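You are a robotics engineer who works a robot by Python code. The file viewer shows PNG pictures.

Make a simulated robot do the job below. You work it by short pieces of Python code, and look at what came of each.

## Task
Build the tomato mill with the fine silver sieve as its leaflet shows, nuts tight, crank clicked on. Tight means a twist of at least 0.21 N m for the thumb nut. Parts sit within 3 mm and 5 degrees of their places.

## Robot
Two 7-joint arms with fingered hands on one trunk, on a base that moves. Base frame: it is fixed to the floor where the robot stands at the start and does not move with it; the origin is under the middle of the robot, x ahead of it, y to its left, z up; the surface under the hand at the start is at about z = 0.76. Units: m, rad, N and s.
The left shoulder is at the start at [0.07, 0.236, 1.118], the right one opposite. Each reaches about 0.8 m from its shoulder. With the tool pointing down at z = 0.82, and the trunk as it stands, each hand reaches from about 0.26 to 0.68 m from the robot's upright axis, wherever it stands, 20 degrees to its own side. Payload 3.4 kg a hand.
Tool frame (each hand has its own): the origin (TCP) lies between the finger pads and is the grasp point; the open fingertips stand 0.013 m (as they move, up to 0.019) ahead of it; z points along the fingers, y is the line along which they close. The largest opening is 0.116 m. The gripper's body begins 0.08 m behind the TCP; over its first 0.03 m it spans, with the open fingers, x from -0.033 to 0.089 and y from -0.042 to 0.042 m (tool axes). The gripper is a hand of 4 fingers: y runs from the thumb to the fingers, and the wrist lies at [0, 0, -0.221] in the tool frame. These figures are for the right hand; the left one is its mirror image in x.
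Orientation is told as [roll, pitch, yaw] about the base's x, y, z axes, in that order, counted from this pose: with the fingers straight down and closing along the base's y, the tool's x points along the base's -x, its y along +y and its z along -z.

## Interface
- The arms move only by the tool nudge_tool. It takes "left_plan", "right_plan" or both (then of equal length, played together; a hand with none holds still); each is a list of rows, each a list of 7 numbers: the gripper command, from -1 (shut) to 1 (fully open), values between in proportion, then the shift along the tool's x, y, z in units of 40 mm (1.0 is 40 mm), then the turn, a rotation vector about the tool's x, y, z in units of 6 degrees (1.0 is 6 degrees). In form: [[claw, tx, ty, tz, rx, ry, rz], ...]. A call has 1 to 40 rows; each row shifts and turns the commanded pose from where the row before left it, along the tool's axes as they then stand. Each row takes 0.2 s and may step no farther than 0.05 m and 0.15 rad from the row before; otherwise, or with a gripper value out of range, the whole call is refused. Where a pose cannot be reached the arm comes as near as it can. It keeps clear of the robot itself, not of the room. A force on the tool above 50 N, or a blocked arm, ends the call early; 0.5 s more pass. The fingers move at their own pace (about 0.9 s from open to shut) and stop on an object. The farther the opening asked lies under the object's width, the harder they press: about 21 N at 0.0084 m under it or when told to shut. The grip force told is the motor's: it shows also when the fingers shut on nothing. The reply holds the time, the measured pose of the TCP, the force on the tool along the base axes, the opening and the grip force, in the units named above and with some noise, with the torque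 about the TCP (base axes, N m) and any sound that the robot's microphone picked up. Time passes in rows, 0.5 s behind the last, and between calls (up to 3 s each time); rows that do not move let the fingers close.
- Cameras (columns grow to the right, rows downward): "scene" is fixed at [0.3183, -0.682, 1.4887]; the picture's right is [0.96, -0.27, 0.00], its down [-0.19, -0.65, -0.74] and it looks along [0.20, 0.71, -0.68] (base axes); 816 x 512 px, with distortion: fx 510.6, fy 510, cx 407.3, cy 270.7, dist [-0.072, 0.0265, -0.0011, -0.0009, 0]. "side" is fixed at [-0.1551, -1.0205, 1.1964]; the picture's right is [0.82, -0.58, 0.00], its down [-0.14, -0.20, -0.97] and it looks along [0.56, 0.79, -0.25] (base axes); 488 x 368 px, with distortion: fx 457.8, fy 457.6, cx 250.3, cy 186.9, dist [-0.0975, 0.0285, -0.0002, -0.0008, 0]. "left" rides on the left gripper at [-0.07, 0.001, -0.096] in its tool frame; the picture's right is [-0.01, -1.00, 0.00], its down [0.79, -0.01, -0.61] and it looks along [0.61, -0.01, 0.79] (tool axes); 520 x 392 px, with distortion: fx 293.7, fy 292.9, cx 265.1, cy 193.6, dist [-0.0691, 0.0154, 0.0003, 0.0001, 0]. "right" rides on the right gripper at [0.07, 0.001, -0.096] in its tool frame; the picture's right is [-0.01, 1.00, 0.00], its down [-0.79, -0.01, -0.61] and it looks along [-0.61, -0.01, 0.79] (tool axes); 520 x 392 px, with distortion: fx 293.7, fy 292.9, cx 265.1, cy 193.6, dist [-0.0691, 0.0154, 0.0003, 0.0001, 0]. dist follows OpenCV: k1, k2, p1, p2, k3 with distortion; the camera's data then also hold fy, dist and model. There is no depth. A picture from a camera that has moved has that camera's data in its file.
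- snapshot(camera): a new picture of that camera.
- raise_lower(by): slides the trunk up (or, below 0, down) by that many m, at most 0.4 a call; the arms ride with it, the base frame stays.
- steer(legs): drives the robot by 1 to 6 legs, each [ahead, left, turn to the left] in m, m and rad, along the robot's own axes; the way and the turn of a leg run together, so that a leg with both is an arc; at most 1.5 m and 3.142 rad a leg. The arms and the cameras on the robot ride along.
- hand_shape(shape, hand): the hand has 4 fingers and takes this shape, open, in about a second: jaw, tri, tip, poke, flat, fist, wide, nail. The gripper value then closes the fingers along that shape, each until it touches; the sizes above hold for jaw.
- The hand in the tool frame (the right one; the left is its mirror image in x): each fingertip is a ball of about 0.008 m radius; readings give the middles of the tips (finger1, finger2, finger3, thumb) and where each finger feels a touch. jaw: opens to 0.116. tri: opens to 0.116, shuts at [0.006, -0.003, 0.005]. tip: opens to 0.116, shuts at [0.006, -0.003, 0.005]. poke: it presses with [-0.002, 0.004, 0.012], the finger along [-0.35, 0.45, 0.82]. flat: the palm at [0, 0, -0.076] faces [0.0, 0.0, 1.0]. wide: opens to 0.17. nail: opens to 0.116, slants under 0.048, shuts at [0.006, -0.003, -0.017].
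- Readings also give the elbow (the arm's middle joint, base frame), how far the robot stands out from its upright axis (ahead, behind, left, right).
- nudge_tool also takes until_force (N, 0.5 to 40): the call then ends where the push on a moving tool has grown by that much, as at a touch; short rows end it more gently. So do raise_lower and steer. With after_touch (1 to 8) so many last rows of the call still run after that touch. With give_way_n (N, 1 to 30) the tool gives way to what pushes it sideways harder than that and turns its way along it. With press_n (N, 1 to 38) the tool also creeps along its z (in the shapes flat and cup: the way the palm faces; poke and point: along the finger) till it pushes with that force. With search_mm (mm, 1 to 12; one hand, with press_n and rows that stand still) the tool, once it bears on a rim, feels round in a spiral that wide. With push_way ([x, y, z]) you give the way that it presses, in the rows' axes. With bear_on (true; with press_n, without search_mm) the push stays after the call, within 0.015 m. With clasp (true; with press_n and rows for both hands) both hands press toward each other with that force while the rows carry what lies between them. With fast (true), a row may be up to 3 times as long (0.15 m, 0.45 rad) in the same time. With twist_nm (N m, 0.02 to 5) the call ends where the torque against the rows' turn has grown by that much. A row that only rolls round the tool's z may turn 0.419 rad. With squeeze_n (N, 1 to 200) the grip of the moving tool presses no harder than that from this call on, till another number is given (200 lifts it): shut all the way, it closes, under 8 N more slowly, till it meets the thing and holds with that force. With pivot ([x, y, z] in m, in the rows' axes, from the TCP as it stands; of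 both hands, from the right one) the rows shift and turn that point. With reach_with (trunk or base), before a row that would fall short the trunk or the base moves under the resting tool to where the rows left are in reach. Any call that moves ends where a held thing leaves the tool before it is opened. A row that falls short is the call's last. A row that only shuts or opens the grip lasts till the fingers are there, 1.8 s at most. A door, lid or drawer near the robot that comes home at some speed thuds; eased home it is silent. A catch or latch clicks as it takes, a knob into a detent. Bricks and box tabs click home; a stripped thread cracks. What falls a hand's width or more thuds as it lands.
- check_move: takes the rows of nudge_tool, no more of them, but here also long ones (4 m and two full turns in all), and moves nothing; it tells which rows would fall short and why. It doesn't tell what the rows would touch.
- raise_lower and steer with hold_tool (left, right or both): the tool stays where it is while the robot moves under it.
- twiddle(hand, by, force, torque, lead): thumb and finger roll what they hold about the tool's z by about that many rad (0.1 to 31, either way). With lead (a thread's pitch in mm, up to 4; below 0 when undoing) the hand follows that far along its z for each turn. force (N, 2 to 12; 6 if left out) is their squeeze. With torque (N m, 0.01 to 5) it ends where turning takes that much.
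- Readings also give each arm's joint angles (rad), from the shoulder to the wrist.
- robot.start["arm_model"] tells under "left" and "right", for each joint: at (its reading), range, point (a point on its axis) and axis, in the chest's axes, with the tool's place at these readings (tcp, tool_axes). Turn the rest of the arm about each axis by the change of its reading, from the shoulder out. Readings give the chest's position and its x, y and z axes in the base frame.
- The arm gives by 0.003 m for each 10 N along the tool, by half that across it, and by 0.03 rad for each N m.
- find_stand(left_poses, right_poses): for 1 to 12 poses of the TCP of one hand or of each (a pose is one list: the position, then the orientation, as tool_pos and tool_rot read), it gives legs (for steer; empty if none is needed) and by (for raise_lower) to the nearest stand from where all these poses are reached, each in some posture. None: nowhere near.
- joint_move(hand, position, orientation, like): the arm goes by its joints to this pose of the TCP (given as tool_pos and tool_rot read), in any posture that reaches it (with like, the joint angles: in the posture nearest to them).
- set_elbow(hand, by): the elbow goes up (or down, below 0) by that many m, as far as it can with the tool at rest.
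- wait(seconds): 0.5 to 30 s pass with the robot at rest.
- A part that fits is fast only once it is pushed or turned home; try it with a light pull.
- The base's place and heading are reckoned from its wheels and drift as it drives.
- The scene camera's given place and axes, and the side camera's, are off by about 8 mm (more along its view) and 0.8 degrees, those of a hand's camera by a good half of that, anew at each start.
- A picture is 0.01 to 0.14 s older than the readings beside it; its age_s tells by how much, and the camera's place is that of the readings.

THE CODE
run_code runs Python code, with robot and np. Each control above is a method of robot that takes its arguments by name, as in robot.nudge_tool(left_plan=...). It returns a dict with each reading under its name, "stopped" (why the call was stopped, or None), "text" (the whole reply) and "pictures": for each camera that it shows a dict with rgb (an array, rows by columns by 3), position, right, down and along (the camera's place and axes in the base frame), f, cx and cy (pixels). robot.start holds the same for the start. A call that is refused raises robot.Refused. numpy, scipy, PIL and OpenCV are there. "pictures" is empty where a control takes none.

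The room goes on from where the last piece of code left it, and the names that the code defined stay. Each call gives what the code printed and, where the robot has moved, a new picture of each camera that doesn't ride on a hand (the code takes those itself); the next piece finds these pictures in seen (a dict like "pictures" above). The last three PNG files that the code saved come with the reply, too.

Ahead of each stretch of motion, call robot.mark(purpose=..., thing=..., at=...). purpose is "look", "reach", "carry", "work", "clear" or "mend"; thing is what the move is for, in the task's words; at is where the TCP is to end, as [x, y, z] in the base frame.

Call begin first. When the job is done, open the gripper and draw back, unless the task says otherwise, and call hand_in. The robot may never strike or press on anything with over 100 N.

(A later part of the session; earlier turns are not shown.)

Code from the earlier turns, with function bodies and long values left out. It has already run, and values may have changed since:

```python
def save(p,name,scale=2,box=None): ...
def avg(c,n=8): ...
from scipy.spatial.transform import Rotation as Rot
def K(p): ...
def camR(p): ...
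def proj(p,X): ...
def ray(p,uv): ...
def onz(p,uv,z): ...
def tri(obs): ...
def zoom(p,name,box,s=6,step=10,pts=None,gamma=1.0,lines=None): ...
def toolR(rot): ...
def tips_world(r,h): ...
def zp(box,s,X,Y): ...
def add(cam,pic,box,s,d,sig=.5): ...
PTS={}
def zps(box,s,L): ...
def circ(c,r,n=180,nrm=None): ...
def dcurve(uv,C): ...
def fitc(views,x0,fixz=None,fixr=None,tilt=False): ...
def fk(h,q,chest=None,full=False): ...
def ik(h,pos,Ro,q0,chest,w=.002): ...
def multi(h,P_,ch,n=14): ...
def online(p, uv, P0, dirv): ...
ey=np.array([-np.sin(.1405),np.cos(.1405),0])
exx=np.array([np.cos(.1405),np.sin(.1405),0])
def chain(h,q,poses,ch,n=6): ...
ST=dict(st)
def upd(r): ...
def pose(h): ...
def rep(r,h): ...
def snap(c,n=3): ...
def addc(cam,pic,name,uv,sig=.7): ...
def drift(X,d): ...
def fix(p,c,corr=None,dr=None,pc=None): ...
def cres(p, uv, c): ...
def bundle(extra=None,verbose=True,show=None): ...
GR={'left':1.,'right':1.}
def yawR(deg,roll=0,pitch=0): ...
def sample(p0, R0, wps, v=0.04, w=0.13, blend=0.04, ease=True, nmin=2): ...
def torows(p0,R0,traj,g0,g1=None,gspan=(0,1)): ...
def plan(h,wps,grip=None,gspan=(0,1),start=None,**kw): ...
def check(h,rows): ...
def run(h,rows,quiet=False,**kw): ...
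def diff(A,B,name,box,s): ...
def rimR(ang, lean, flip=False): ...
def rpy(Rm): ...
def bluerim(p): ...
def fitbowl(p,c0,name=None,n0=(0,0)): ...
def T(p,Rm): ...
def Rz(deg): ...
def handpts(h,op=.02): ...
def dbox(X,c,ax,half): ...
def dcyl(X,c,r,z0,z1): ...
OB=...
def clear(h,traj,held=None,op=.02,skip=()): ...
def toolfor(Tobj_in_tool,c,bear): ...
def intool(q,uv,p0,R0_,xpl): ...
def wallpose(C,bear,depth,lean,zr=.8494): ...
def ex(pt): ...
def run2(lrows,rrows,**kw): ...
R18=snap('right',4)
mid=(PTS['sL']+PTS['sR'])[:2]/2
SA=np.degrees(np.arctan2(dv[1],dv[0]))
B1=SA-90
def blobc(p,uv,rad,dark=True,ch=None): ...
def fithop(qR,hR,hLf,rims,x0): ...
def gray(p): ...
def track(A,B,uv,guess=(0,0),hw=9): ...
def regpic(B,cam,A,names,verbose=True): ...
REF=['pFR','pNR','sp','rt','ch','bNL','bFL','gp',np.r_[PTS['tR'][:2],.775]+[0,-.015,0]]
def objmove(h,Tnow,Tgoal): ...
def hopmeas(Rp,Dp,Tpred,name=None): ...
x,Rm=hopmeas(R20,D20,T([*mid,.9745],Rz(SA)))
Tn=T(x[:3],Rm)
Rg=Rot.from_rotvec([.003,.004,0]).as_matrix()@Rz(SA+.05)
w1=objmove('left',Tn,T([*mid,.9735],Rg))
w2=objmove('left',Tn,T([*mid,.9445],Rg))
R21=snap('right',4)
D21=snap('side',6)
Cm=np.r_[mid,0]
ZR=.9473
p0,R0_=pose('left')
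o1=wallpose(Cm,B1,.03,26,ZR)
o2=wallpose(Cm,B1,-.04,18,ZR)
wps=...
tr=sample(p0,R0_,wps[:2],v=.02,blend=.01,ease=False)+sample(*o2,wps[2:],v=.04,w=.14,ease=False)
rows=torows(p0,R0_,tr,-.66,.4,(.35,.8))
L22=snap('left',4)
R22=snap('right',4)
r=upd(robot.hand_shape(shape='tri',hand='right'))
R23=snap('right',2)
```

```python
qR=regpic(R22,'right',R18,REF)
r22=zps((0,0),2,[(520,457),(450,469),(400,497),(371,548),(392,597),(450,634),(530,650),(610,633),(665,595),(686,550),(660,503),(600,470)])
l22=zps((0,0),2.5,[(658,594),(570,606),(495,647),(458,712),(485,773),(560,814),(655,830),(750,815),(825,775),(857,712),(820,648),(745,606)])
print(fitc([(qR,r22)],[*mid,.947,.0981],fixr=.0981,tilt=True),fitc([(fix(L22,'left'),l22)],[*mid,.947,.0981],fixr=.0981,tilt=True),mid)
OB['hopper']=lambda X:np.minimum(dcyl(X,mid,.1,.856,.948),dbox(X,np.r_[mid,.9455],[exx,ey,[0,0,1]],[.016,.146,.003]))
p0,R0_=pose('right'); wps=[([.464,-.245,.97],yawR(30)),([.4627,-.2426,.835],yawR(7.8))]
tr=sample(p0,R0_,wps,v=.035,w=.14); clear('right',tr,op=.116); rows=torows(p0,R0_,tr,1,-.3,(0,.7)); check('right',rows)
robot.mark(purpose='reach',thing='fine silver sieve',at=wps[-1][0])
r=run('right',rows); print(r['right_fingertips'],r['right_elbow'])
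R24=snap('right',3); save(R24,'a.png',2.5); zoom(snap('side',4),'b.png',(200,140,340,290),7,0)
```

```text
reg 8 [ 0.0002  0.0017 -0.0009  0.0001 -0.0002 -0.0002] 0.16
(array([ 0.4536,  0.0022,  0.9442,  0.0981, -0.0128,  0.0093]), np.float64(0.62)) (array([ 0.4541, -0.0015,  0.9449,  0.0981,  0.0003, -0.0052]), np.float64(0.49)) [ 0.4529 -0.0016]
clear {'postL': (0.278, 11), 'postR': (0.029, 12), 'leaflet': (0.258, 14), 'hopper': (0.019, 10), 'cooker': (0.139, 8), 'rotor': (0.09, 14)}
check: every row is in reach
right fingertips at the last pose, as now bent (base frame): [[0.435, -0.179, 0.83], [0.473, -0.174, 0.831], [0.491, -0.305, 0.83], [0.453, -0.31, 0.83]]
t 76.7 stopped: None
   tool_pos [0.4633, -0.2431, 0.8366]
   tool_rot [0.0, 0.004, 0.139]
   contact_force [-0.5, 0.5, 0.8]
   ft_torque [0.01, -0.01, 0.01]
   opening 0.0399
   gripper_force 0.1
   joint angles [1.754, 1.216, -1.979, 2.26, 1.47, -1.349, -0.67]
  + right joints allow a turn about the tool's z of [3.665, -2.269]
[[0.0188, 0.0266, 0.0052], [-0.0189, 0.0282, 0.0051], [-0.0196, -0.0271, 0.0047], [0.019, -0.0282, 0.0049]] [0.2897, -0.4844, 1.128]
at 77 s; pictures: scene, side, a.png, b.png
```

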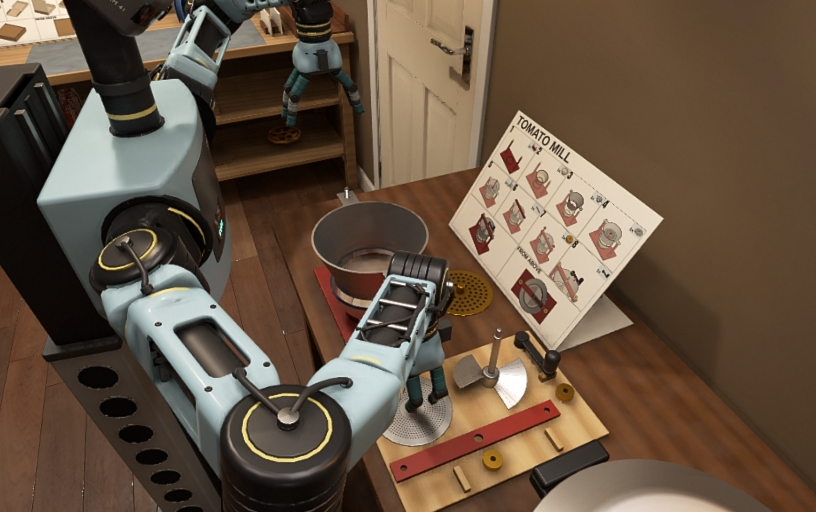

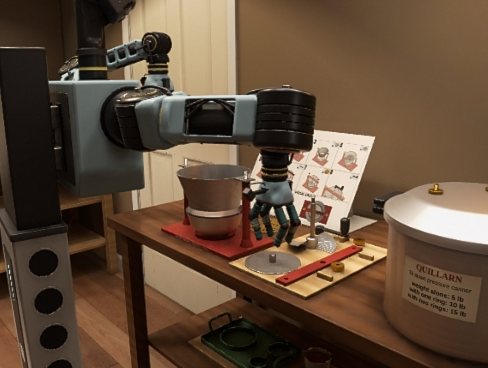

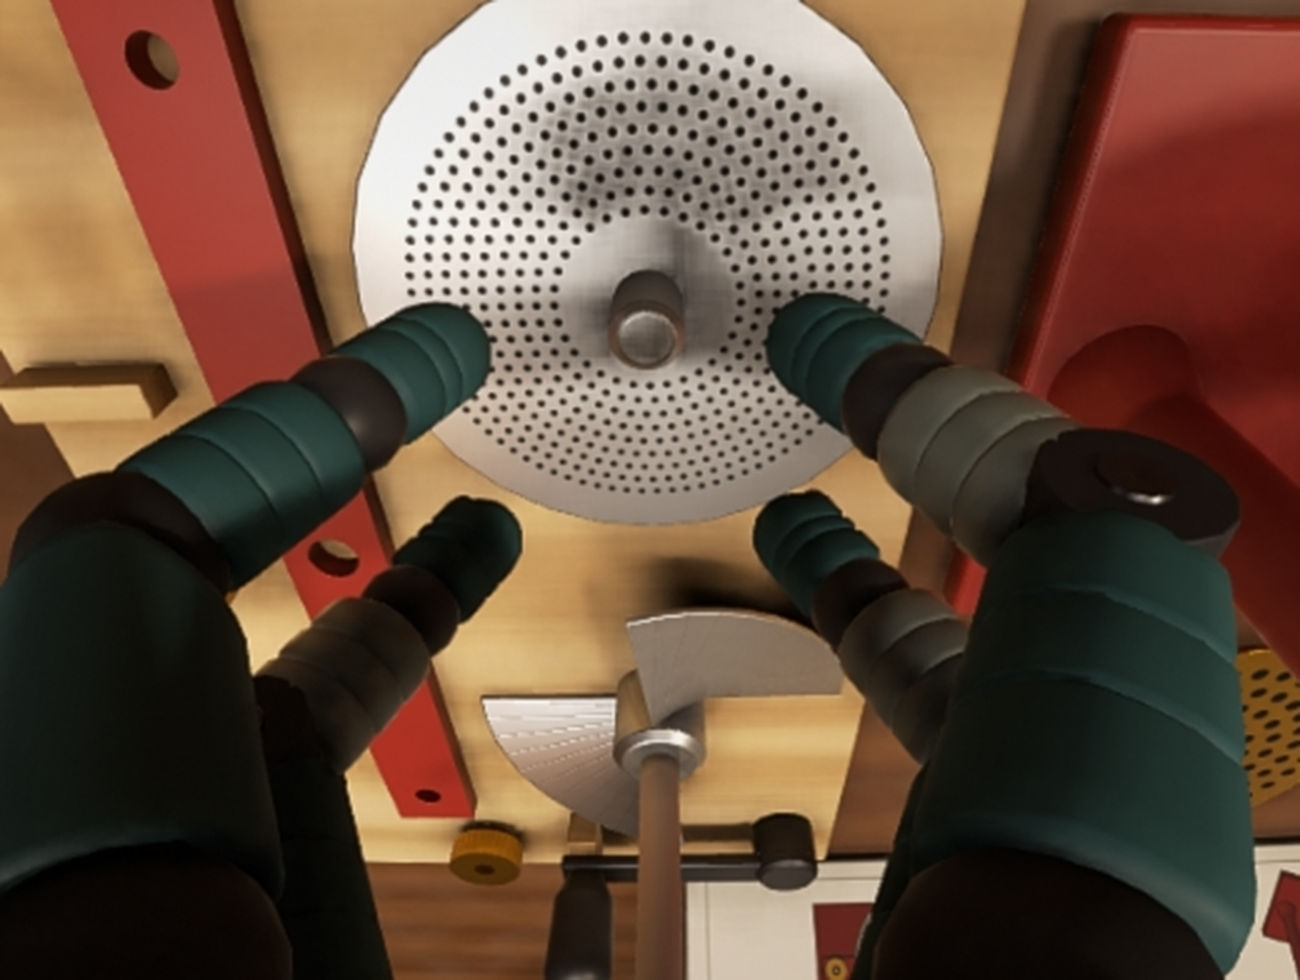

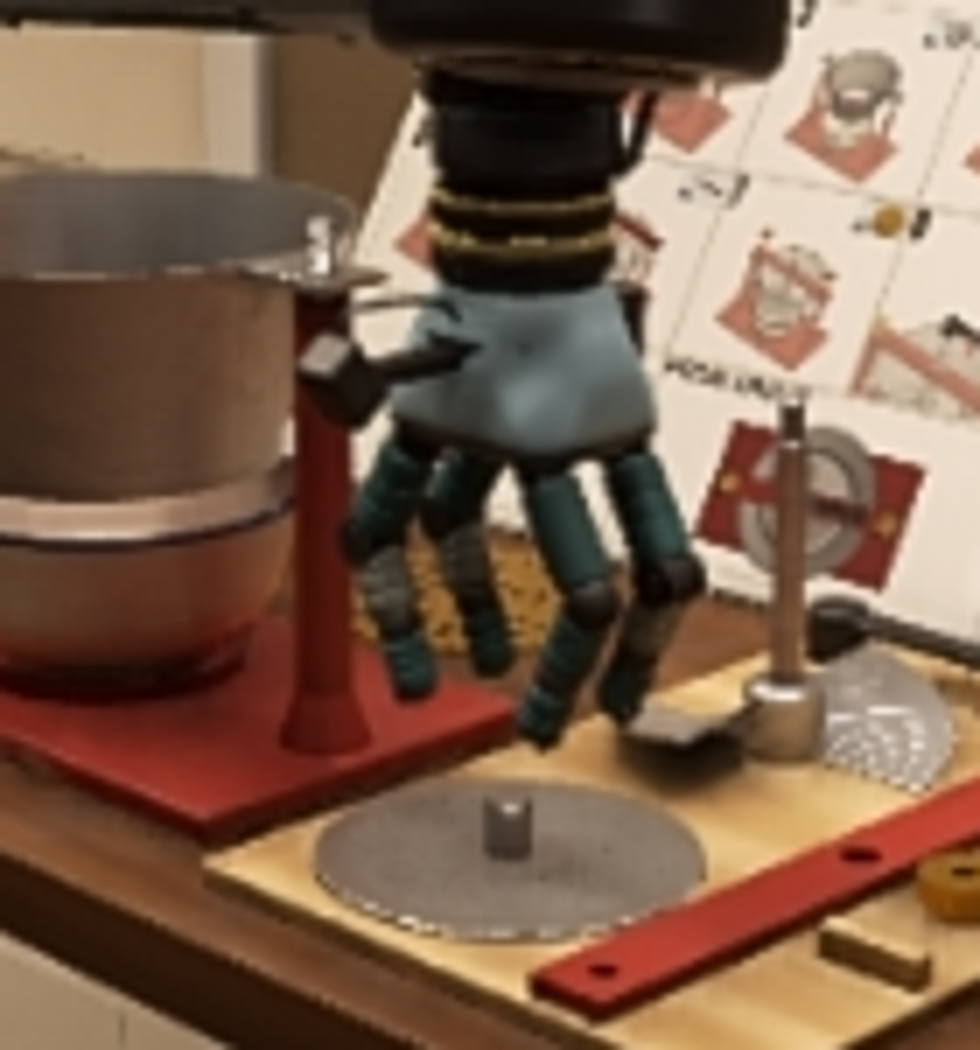

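```python
q=fix(R24,'right'); tw=tips_world(ST,'right'); p0,R0_=pose('right')
pts=[]
for t in tw:
    d=t-q['position']; d/=np.linalg.norm(d); a=np.cross(d,[0,0,1]); a/=np.linalg.norm(a); b=np.cross(d,a)
    pts+=[t+.008*(np.cos(k)*a+np.sin(k)*b) for k in np.linspace(0,2*np.pi,24)]
pts+=list(circ(PTS['sp'],.007,24))
zoom(R24,'a.png',(150,90,370,260),6,10,gamma=.6,pts=proj(q,pts))
zoom(R24,'b.png',(140,235,350,392),6,10,gamma=.6,pts=proj(q,[PTS[k] for k in('hF','n2','ch')]))
zoom(R24,'c.png',(0,0,170,250),4,10,gamma=.7,pts=proj(q,[PTS[k] for k in('hN','hM')]))
```

```text
at 77 s; pictures: a.png, b.png, c.png
```

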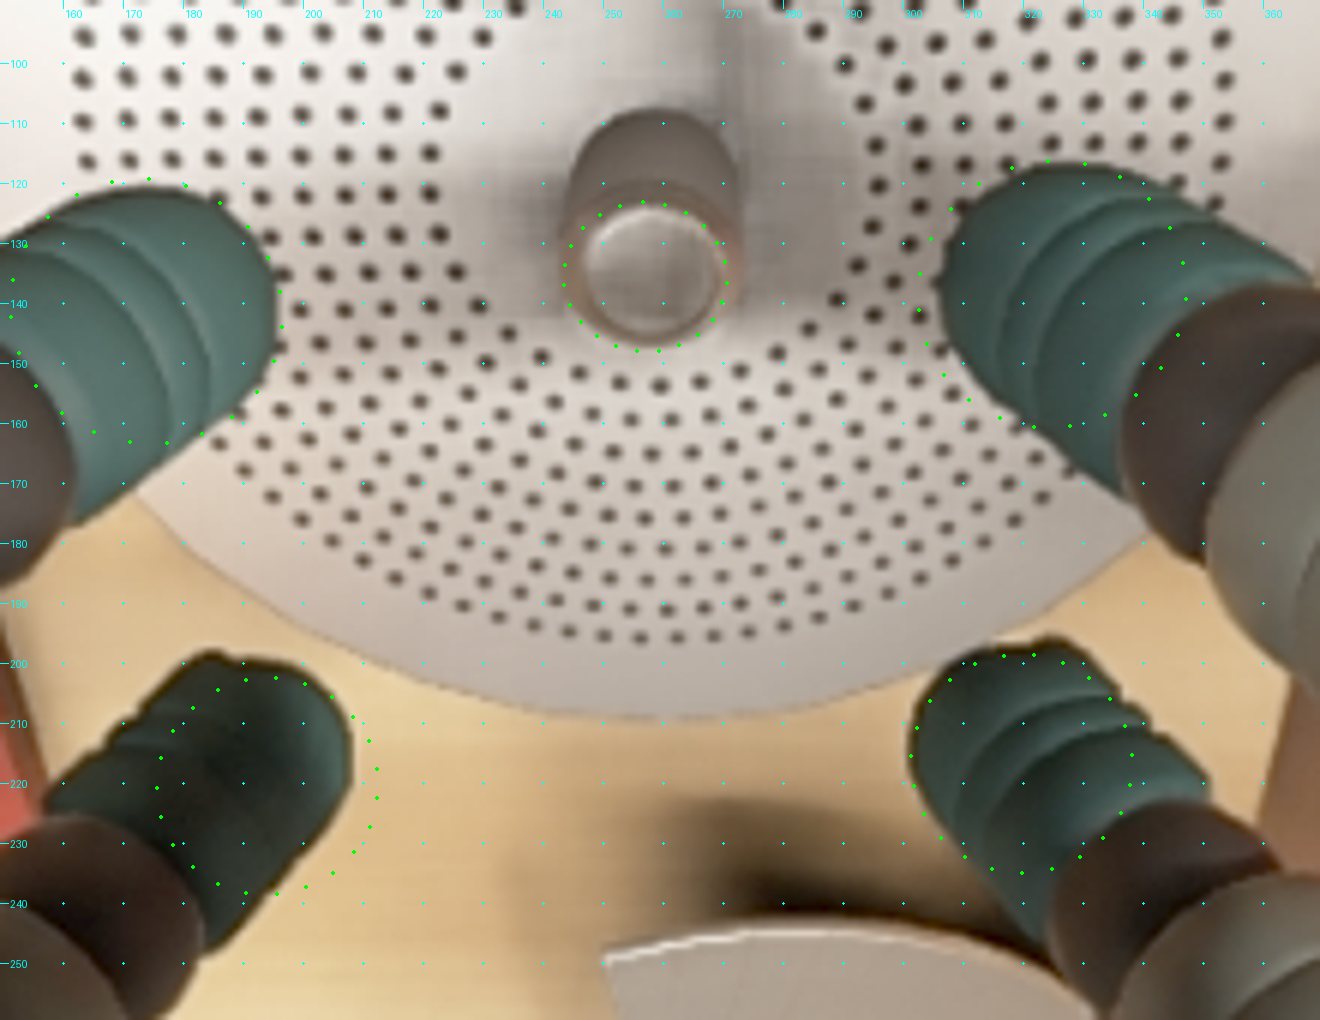

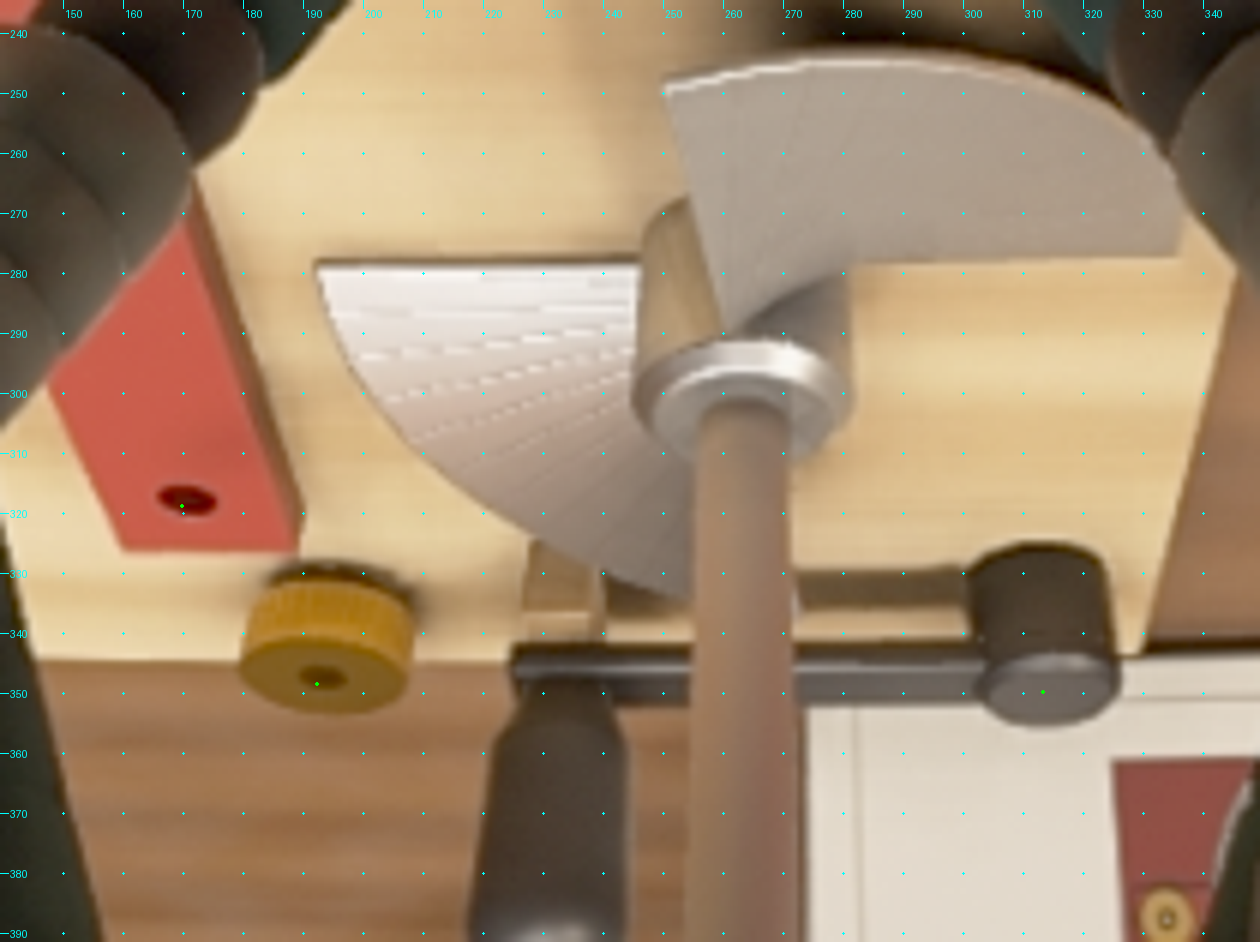

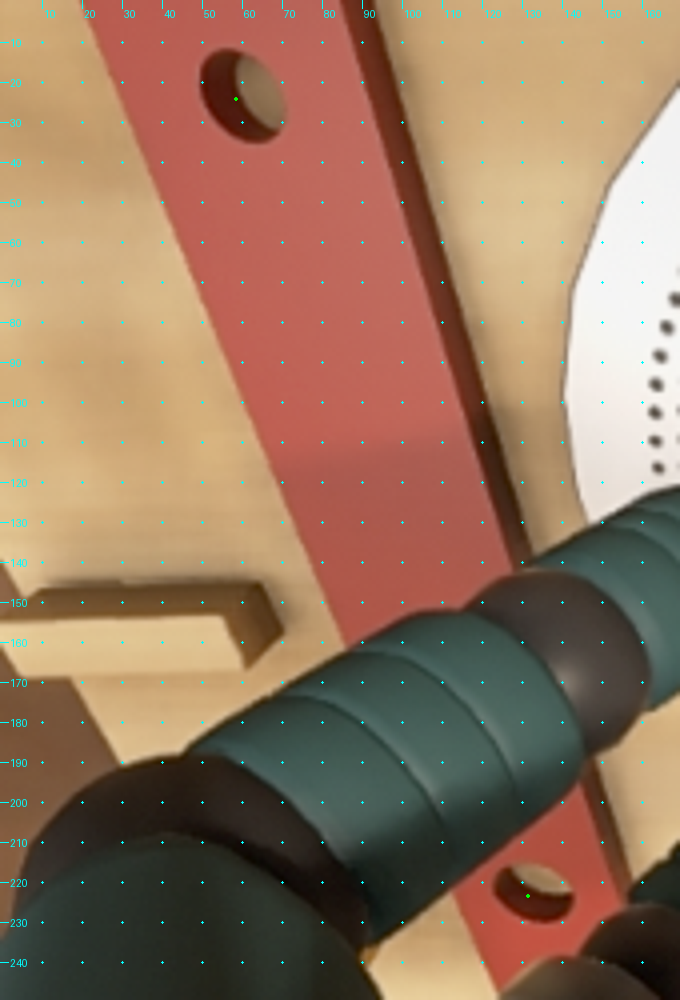

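```python
add('right',R24,(150,90),6,dict(sp=(652,270)),.5)
add('right',R24,(140,235),6,dict(hF=(187,499),n2=(323,677),ch=(1046,690),bFL=(1143,654)),.5)
add('right',R24,(0,0),4,dict(hN=(243,96),hM=(534,892)),.5)
add('left',L22,(0,0),2.5,dict(pNL=(516,308),pFL=(795,308),bFL=(947,660),bFR=(893,805),gp=(909,538),sL=(656,583)),.6)
bundle(ex,show=['sL','sR','sp','rt','ch','hM','hN','hF','n1','n2','bNL'])
YG=7.8
def at_pair(pt,yaw,xp=.019,zt=.004):
    Rm=yawR(yaw); return np.array(pt,float)-Rm@[xp,0,zt],Rm
g=at_pair([*PTS['sp'][:2],.7835],YG); print(g[0])
```

```text
scene [-0.0081  0.0006  0.0119  0.0085 -0.0021  0.0018]
side [-0.0074 -0.0034 -0.0059  0.0011 -0.0007 -0.0046]
left [-0.0019 -0.0046 -0.0072 -0.002   0.0005  0.0058]
right [-0.0051  0.0043 -0.0097  0.005  -0.0008  0.005 ]
drift [ 0.0012 -0.0004 -0.0008]
bNL [ 0.38   -0.1807  0.7675]
ch [ 0.6911 -0.1612  0.7892]
hF [ 0.6701 -0.306   0.7766]
hM [ 0.5458 -0.3229  0.7767]
hN [ 0.422  -0.3398  0.7768]
n1 [ 0.5519 -0.3642  0.7839]
n2 [ 0.7137 -0.2844  0.7838]
rt [ 0.6042 -0.2229  0.9003]
sL [0.4352 0.1231 0.9675]
sR [ 0.4697 -0.1251  0.9676]
sp [ 0.4626 -0.2423  0.7895]
bowl [0.6935 0.3177 0.8285 0.0767]
hoprim [0.4525 0.2832 0.8495 0.098 ]
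ledge [0.4524 0.2834 0.7627 0.0679]
ledgein [0.4526 0.2834 0.7623 0.0572]
ringtop [ 0.4527 -0.0013  0.7787  0.049 ]
sieve [ 0.4627 -0.2424  0.7703  0.0657]
big [('right', 'ringtop', [1.2]), ('scene', 'tip5', [-0.4, 0.9]), ('right', 'ch', [-0.2, 1.3]), ('left', 'sp', [1.0, -0.7]), ('right', 'sieve', [1.2]), ('left', 'ledge', [1.2])]
[ 0.4814 -0.2397  0.7875]
at 77 s; pictures: none, as the robot has not moved
```

```python
robot.mark(purpose='reach',thing='fine silver sieve',at=g[0].tolist())
r=run('right',plan('right',[(g[0]+[0,0,.02],g[1]),g],grip=-.5,v=.015,blend=.01)); print(g[0],r['right_fingertips'])
R25=snap('right',3); q=fix(R25,'right'); p0,R0_=pose('right')
zoom(R25,'a.png',(130,60,390,280),4.5,10,gamma=.6,pts=proj(q,circ(PTS['sp'],.007,24)))
print('pin in tool',(PTS['sp']-p0)@R0_)
```

```text
t 78.4 stopped: None
   tool_pos [0.4812, -0.2381, 0.7873]
   tool_rot [-0.004, 0.0, 0.133]
   contact_force [0.2, 0.2, 1.0]
   ft_torque [0.01, -0.01, 0.0]
   opening 0.0275
   gripper_force 0.1
   joint angles [1.684, 1.11, -2.059, 2.143, 1.393, -1.22, -0.649]
  + right_touch [[0.0189, 0.0237, 0.0135], [-0.0172, 0.0238, 0.0133], None, None]
  + right joints allow a turn about the tool's z of [3.665, -2.269]
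[ 0.4814 -0.2397  0.7875] [[0.019, 0.0218, 0.0051], [-0.0196, 0.0219, 0.005], [-0.0185, -0.0219, 0.0039], [0.0184, -0.0236, 0.0052]]
pin in tool [ 0.019  -0.0017 -0.0022]
at 78 s; pictures: scene, side, a.png
```

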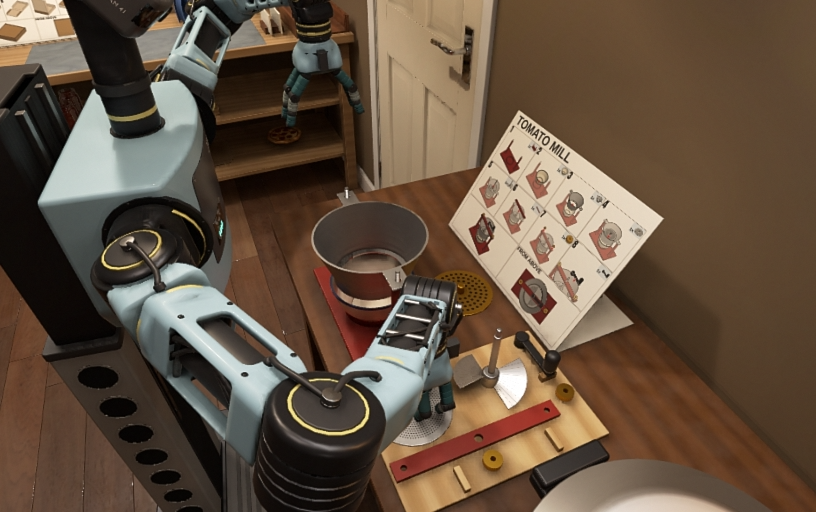

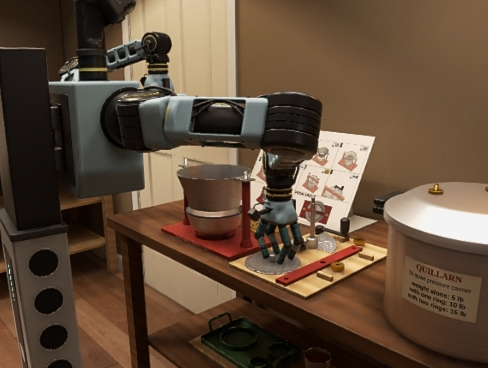

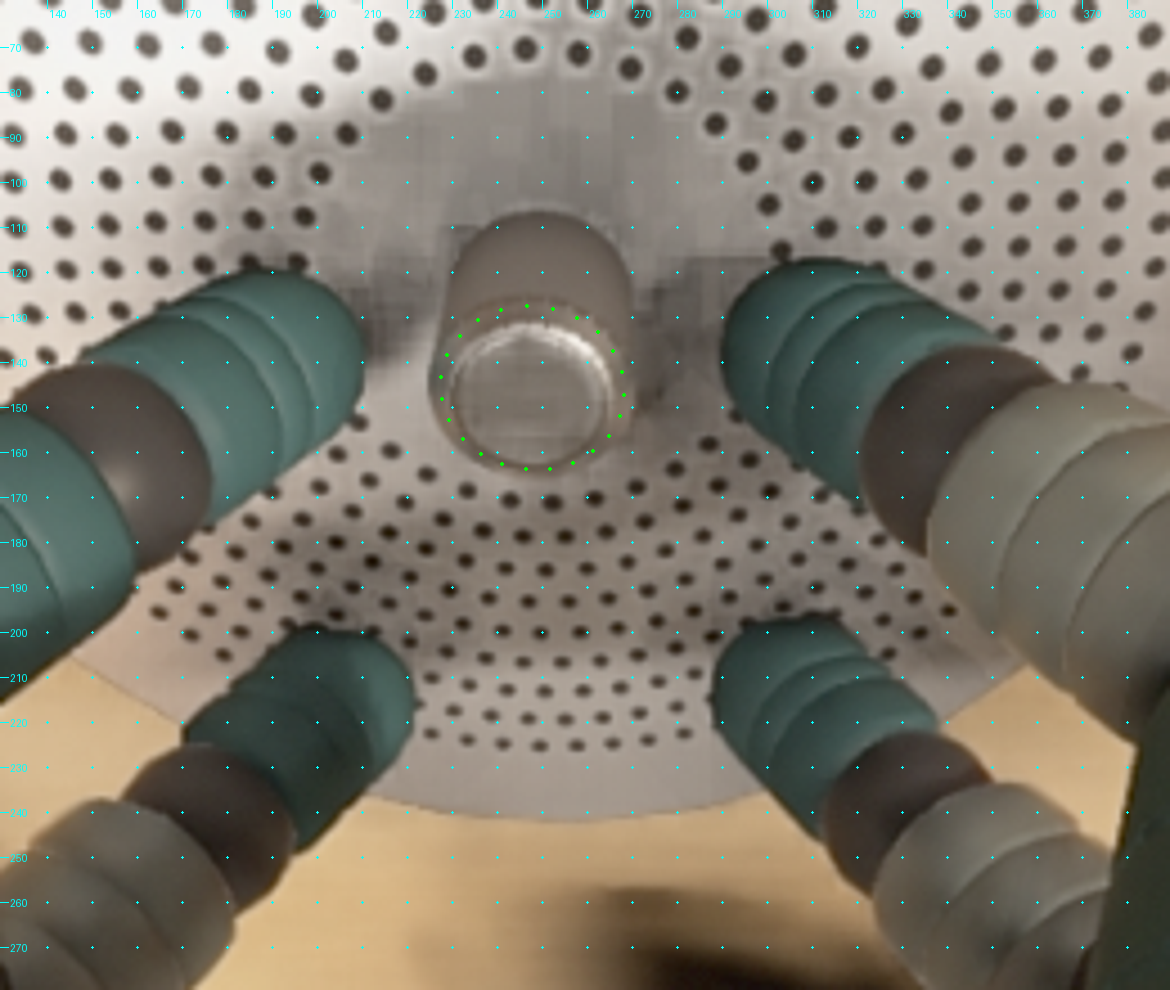

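```python
print('pin base near edge',tri([(fix(R24,'right'),zp((150,90),6,654,107)),(fix(R25,'right'),zp((130,60),4.5,541,210))]))
print('disc far edge',tri([(fix(R24,'right'),zp((150,90),6,665,716)),(fix(R25,'right'),zp((130,60),4.5,578,820))]))
r=run('right',[[-.5,0,0,-.03,0,0,0],[-1,0,0,0,0,0,0],[-1,0,0,0,0,0,0],[-1,0,0,0,0,0,0]],squeeze_n=15); print(r['right_fingertips'])
R26=snap('right',3); zoom(R26,'a.png',(130,60,390,280),4.5,10,gamma=.6)
```

```text
pin base near edge (array([ 0.4567, -0.2431,  0.7665]), [array([0. , 0.3]), array([-0. , -0.4])])
disc far edge (array([ 0.5236, -0.2339,  0.7754]), [array([1. , 0.1]), array([-1.3, -0.2])])
t 80.4 stopped: None
   tool_pos [0.4816, -0.2384, 0.7876]
   tool_rot [-0.003, 0.0, 0.132]
   contact_force [0.0, 0.8, -0.9]
   ft_torque [0.01, 0.01, -0.01]
   opening 0.0099
   gripper_force 13.0
   joint angles [1.684, 1.112, -2.059, 2.143, 1.393, -1.22, -0.651]
  + left_mean force [0.25, -0.21, -0.28]
  + right_mean force [-0.06, 0.37, 0.02]
  + right_touch [[0.0203, 0.0061, 0.0037], None, None, [0.0203, -0.0094, 0.0036]]
  + right joints allow a turn about the tool's z of [3.665, -2.269]
[[0.018, 0.0117, 0.0044], [-0.018, 0.004, 0.0044], [-0.0186, -0.0078, 0.0037], [0.0188, -0.0156, 0.0049]]
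at 80 s; pictures: scene, side, a.png
```

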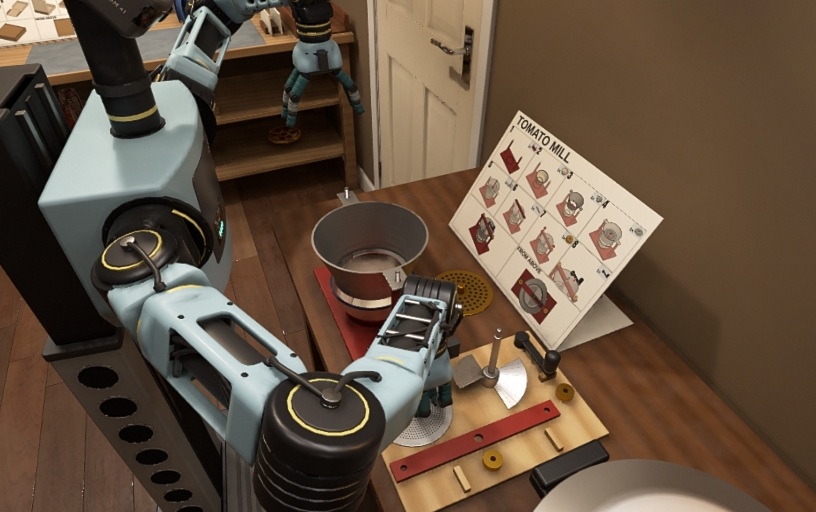

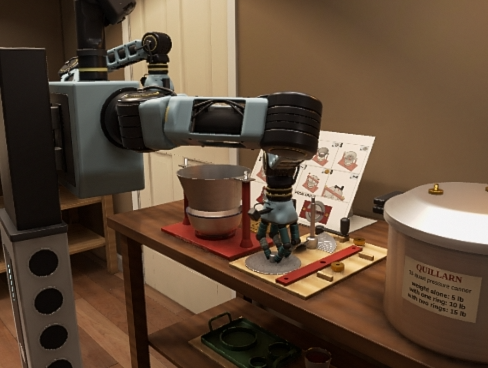

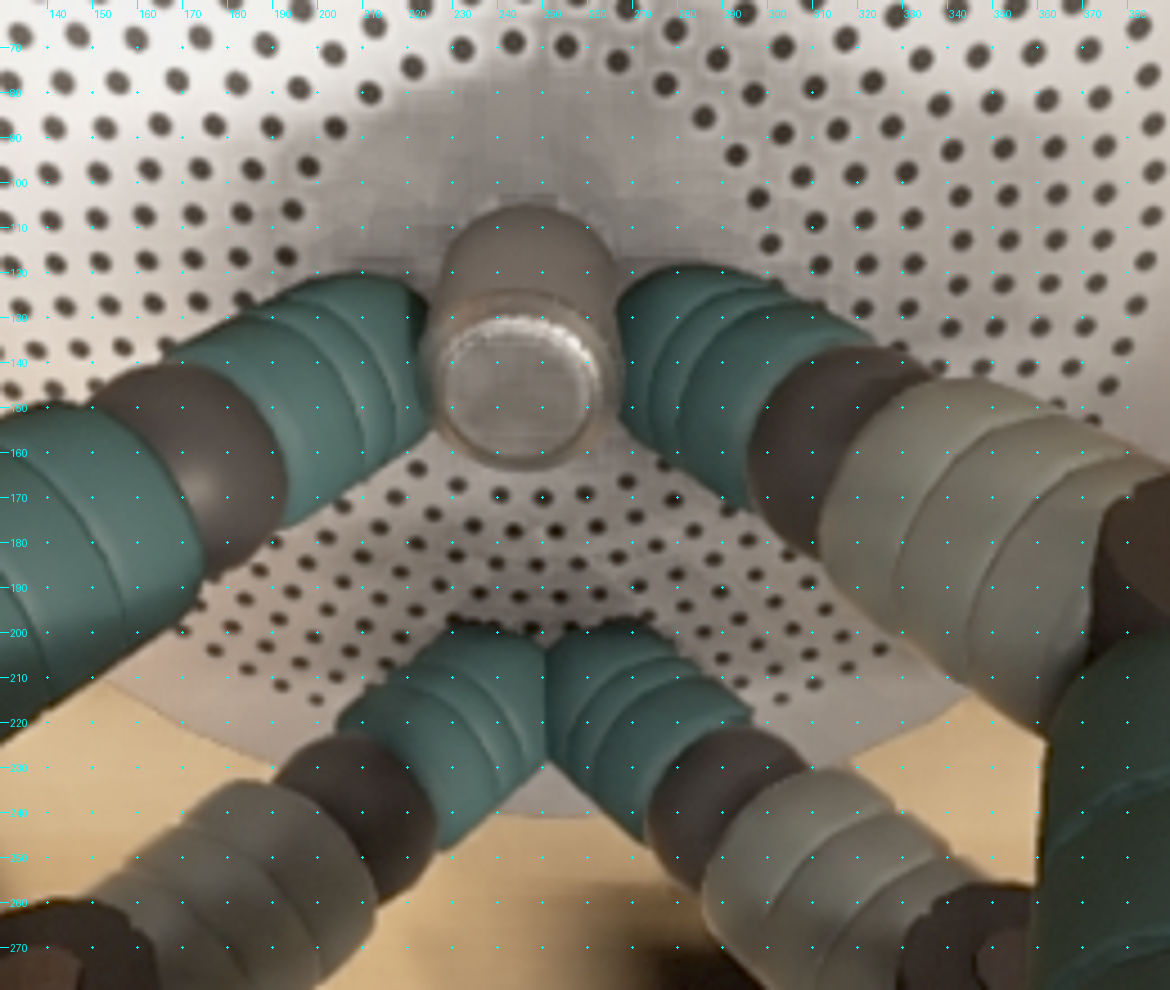

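```python
mid=(PTS['sL']+PTS['sR'])[:2]/2; hc=np.array([.4535,-.0008]); print(mid)
p0,R0_=pose('right'); pin_t=np.array([.0198,-.0018,.0037])
Ts=T(p0+R0_@pin_t-[0,0,.0102],np.eye(3)); print(Ts[:3,3]); TS=np.linalg.inv(T(p0,R0_))@Ts   # origin: disc top centre
sp_=np.r_[circ([0,0,-.003],.066,30),circ([0,0,-.003],.03,10)]; spT=np.c_[sp_@TS[:3,:3].T+TS[:3,3],np.zeros(len(sp_))]
c0=Ts[:3,3]
wps=[toolfor(TS,c0+[0,0,.05],0),toolfor(TS,[c0[0],c0[1]+.005,.995],0),toolfor(TS,[*hc,1.0],0),toolfor(TS,[*hc,.895],0)]
tr=sample(p0,R0_,wps,v=.03,blend=.04); clear('right',tr[:-5],spT); rows=torows(p0,R0_,tr,-1); check('right',rows); print(len(rows))
```

```text
[ 0.4525 -0.001 ]
[ 0.4622 -0.2428  0.7737]
clear {'postL': (0.072, 15), 'postR': (0.025, 9), 'leaflet': (0.214, 0), 'hopper': (0.026, 6), 'cooker': (0.156, 5), 'rotor': (0.057, 0)}
check: every row is in reach
right fingertips at the last pose, as now bent (base frame): [[0.451, 0.012, 0.906], [0.49, 0.009, 0.906], [0.491, -0.002, 0.906], [0.455, -0.015, 0.906]]
21
at 80 s; pictures: scene, side
```

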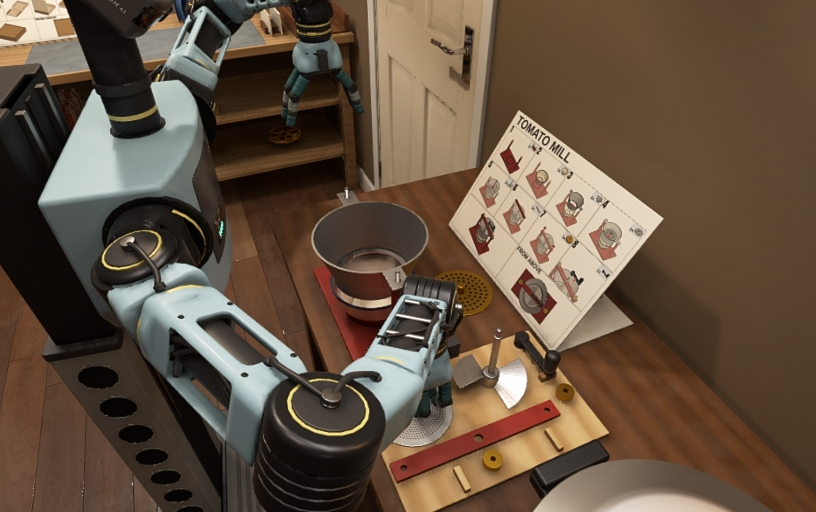

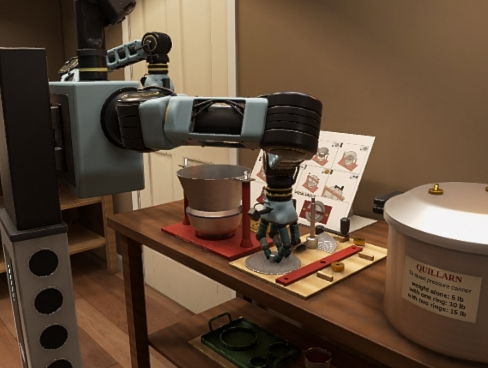

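```python
robot.mark(purpose='carry',thing='fine silver sieve',at=wps[-1][0].tolist())
r=run('right',rows); print(wps[-1][0],rpy(wps[-1][1]),r['right_elbow'])
R27=snap('right',3); L27=snap('left',3); save(R27,'a.png',2); zoom(L27,'b.png',(170,180,360,370),5,10,gamma=.8)
```

```text
t 85.8 stopped: None
   tool_pos [0.472, 0.0032, 0.9101]
   tool_rot [-0.002, -0.006, 0.132]
   contact_force [0.0, -0.3, -1.8]
   ft_torque [0.03, 0.0, -0.05]
   opening 0.0093
   gripper_force 15.0
   joint angles [1.915, 0.305, -1.838, 1.904, 1.829, -1.319, -0.182]
  + right_touch [[0.0202, 0.0069, 0.0032], None, None, [0.0198, -0.0088, 0.0033]]
  + right joints allow a turn about the tool's z of [3.84, -2.793]
[0.4729 0.0036 0.9089] [-0.003  0.     0.132] [0.427, -0.2927, 1.2006]
at 86 s; pictures: scene, side, a.png, b.png
```

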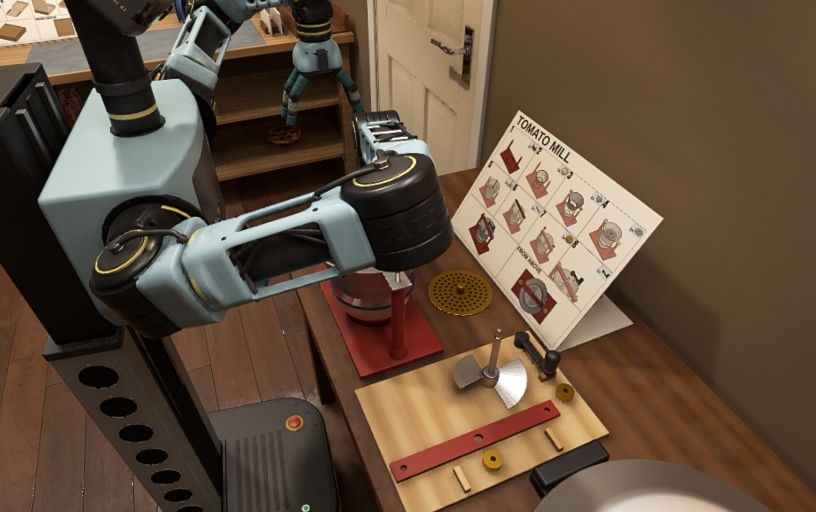

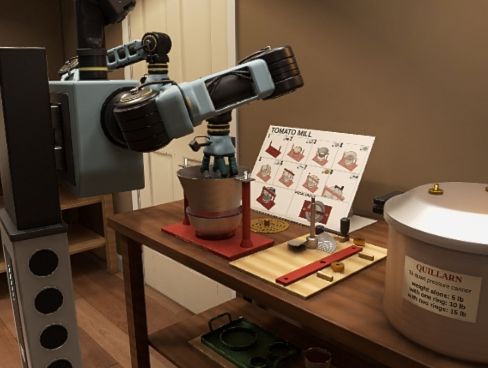

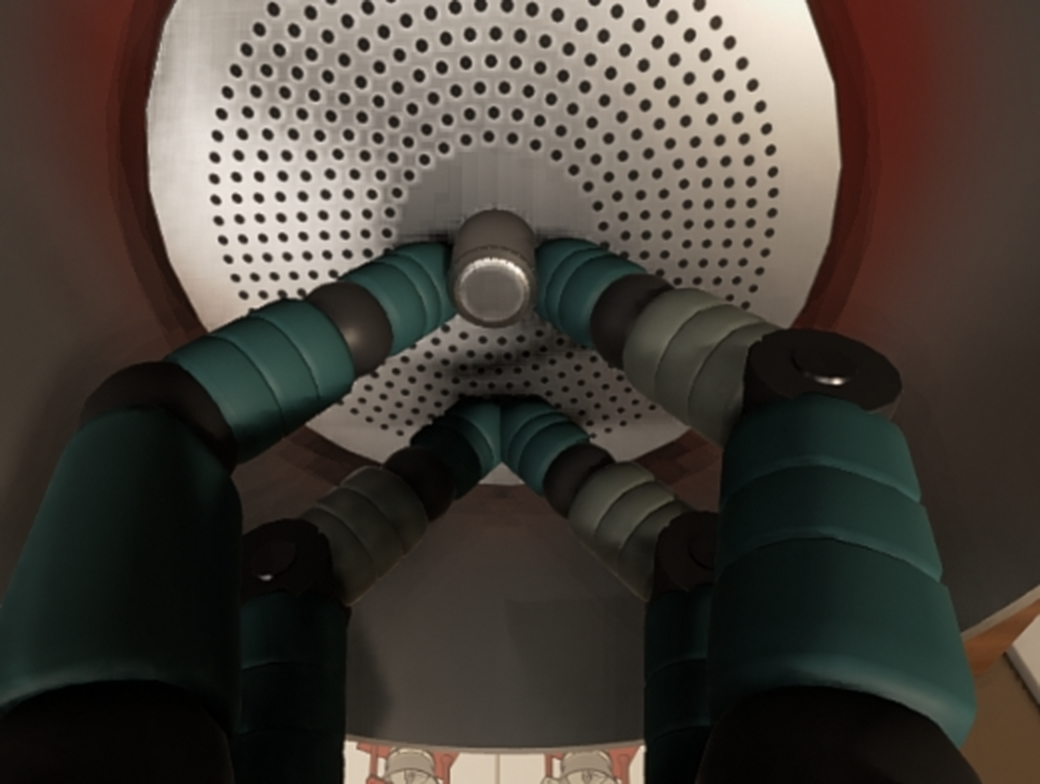

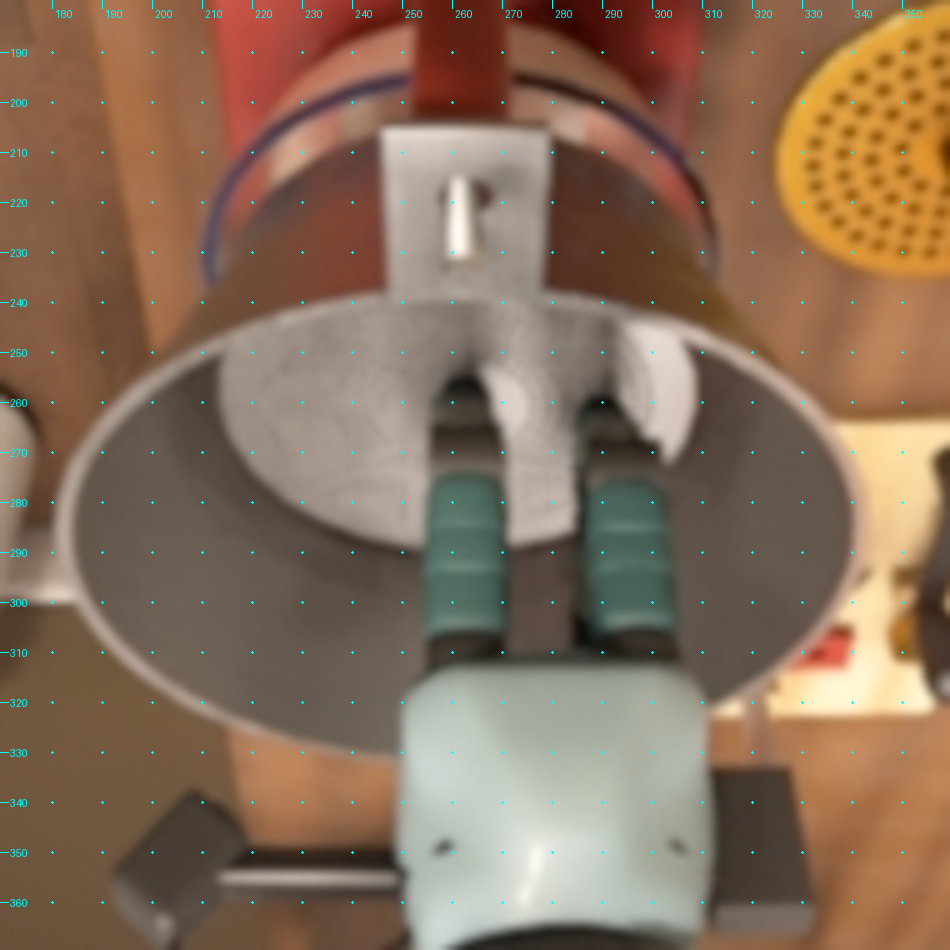

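```python
w1=toolfor(TS,[*hc,.876],0); w2=toolfor(TS,[*hc,.860],0)
robot.mark(purpose='carry',thing='fine silver sieve',at=w2[0].tolist())
rows=plan('right',[w1],v=.005,ease=False)+plan('right',[w2],start=w1,v=.003,ease=False)
r=run('right',rows,until_force=3); p0,R0_=pose('right'); print((T(p0,R0_)@TS)[:3,3])
R28=snap('right',3); L28=snap('left',3); save(R28,'a.png',2); zoom(L28,'b.png',(170,180,360,370),5,10,gamma=.8)
```

```text
t 88.7 stopped: stopped in row 11 (right hand): the force on the tool changed by as much as was asked; the commanded pose now lies on the row's line, as far along as the tool got
   tool_pos [0.4726, 0.0031, 0.8785]
   tool_rot [-0.001, 0.005, 0.132]
   contact_force [-0.2, -0.4, -0.8]
   ft_torque [0.02, -0.01, 0.0]
   opening 0.0098
   gripper_force 14.6
   joint angles [1.85, 0.29, -1.881, 1.892, 1.765, -1.276, -0.175]
  + right_touch [[0.0199, 0.0065, 0.0049], None, None, [0.0198, -0.0091, 0.0029]]
  + right joints allow a turn about the tool's z of [3.84, -2.793]
  + stopped in row 11 (right hand) the force on the tool changed by as much as was asked; the commanded pose now lies on the row's line, as far along as the tool got
[ 0.4531 -0.0013  0.8647]
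at 89 s; pictures: scene, side, a.png, b.png
```

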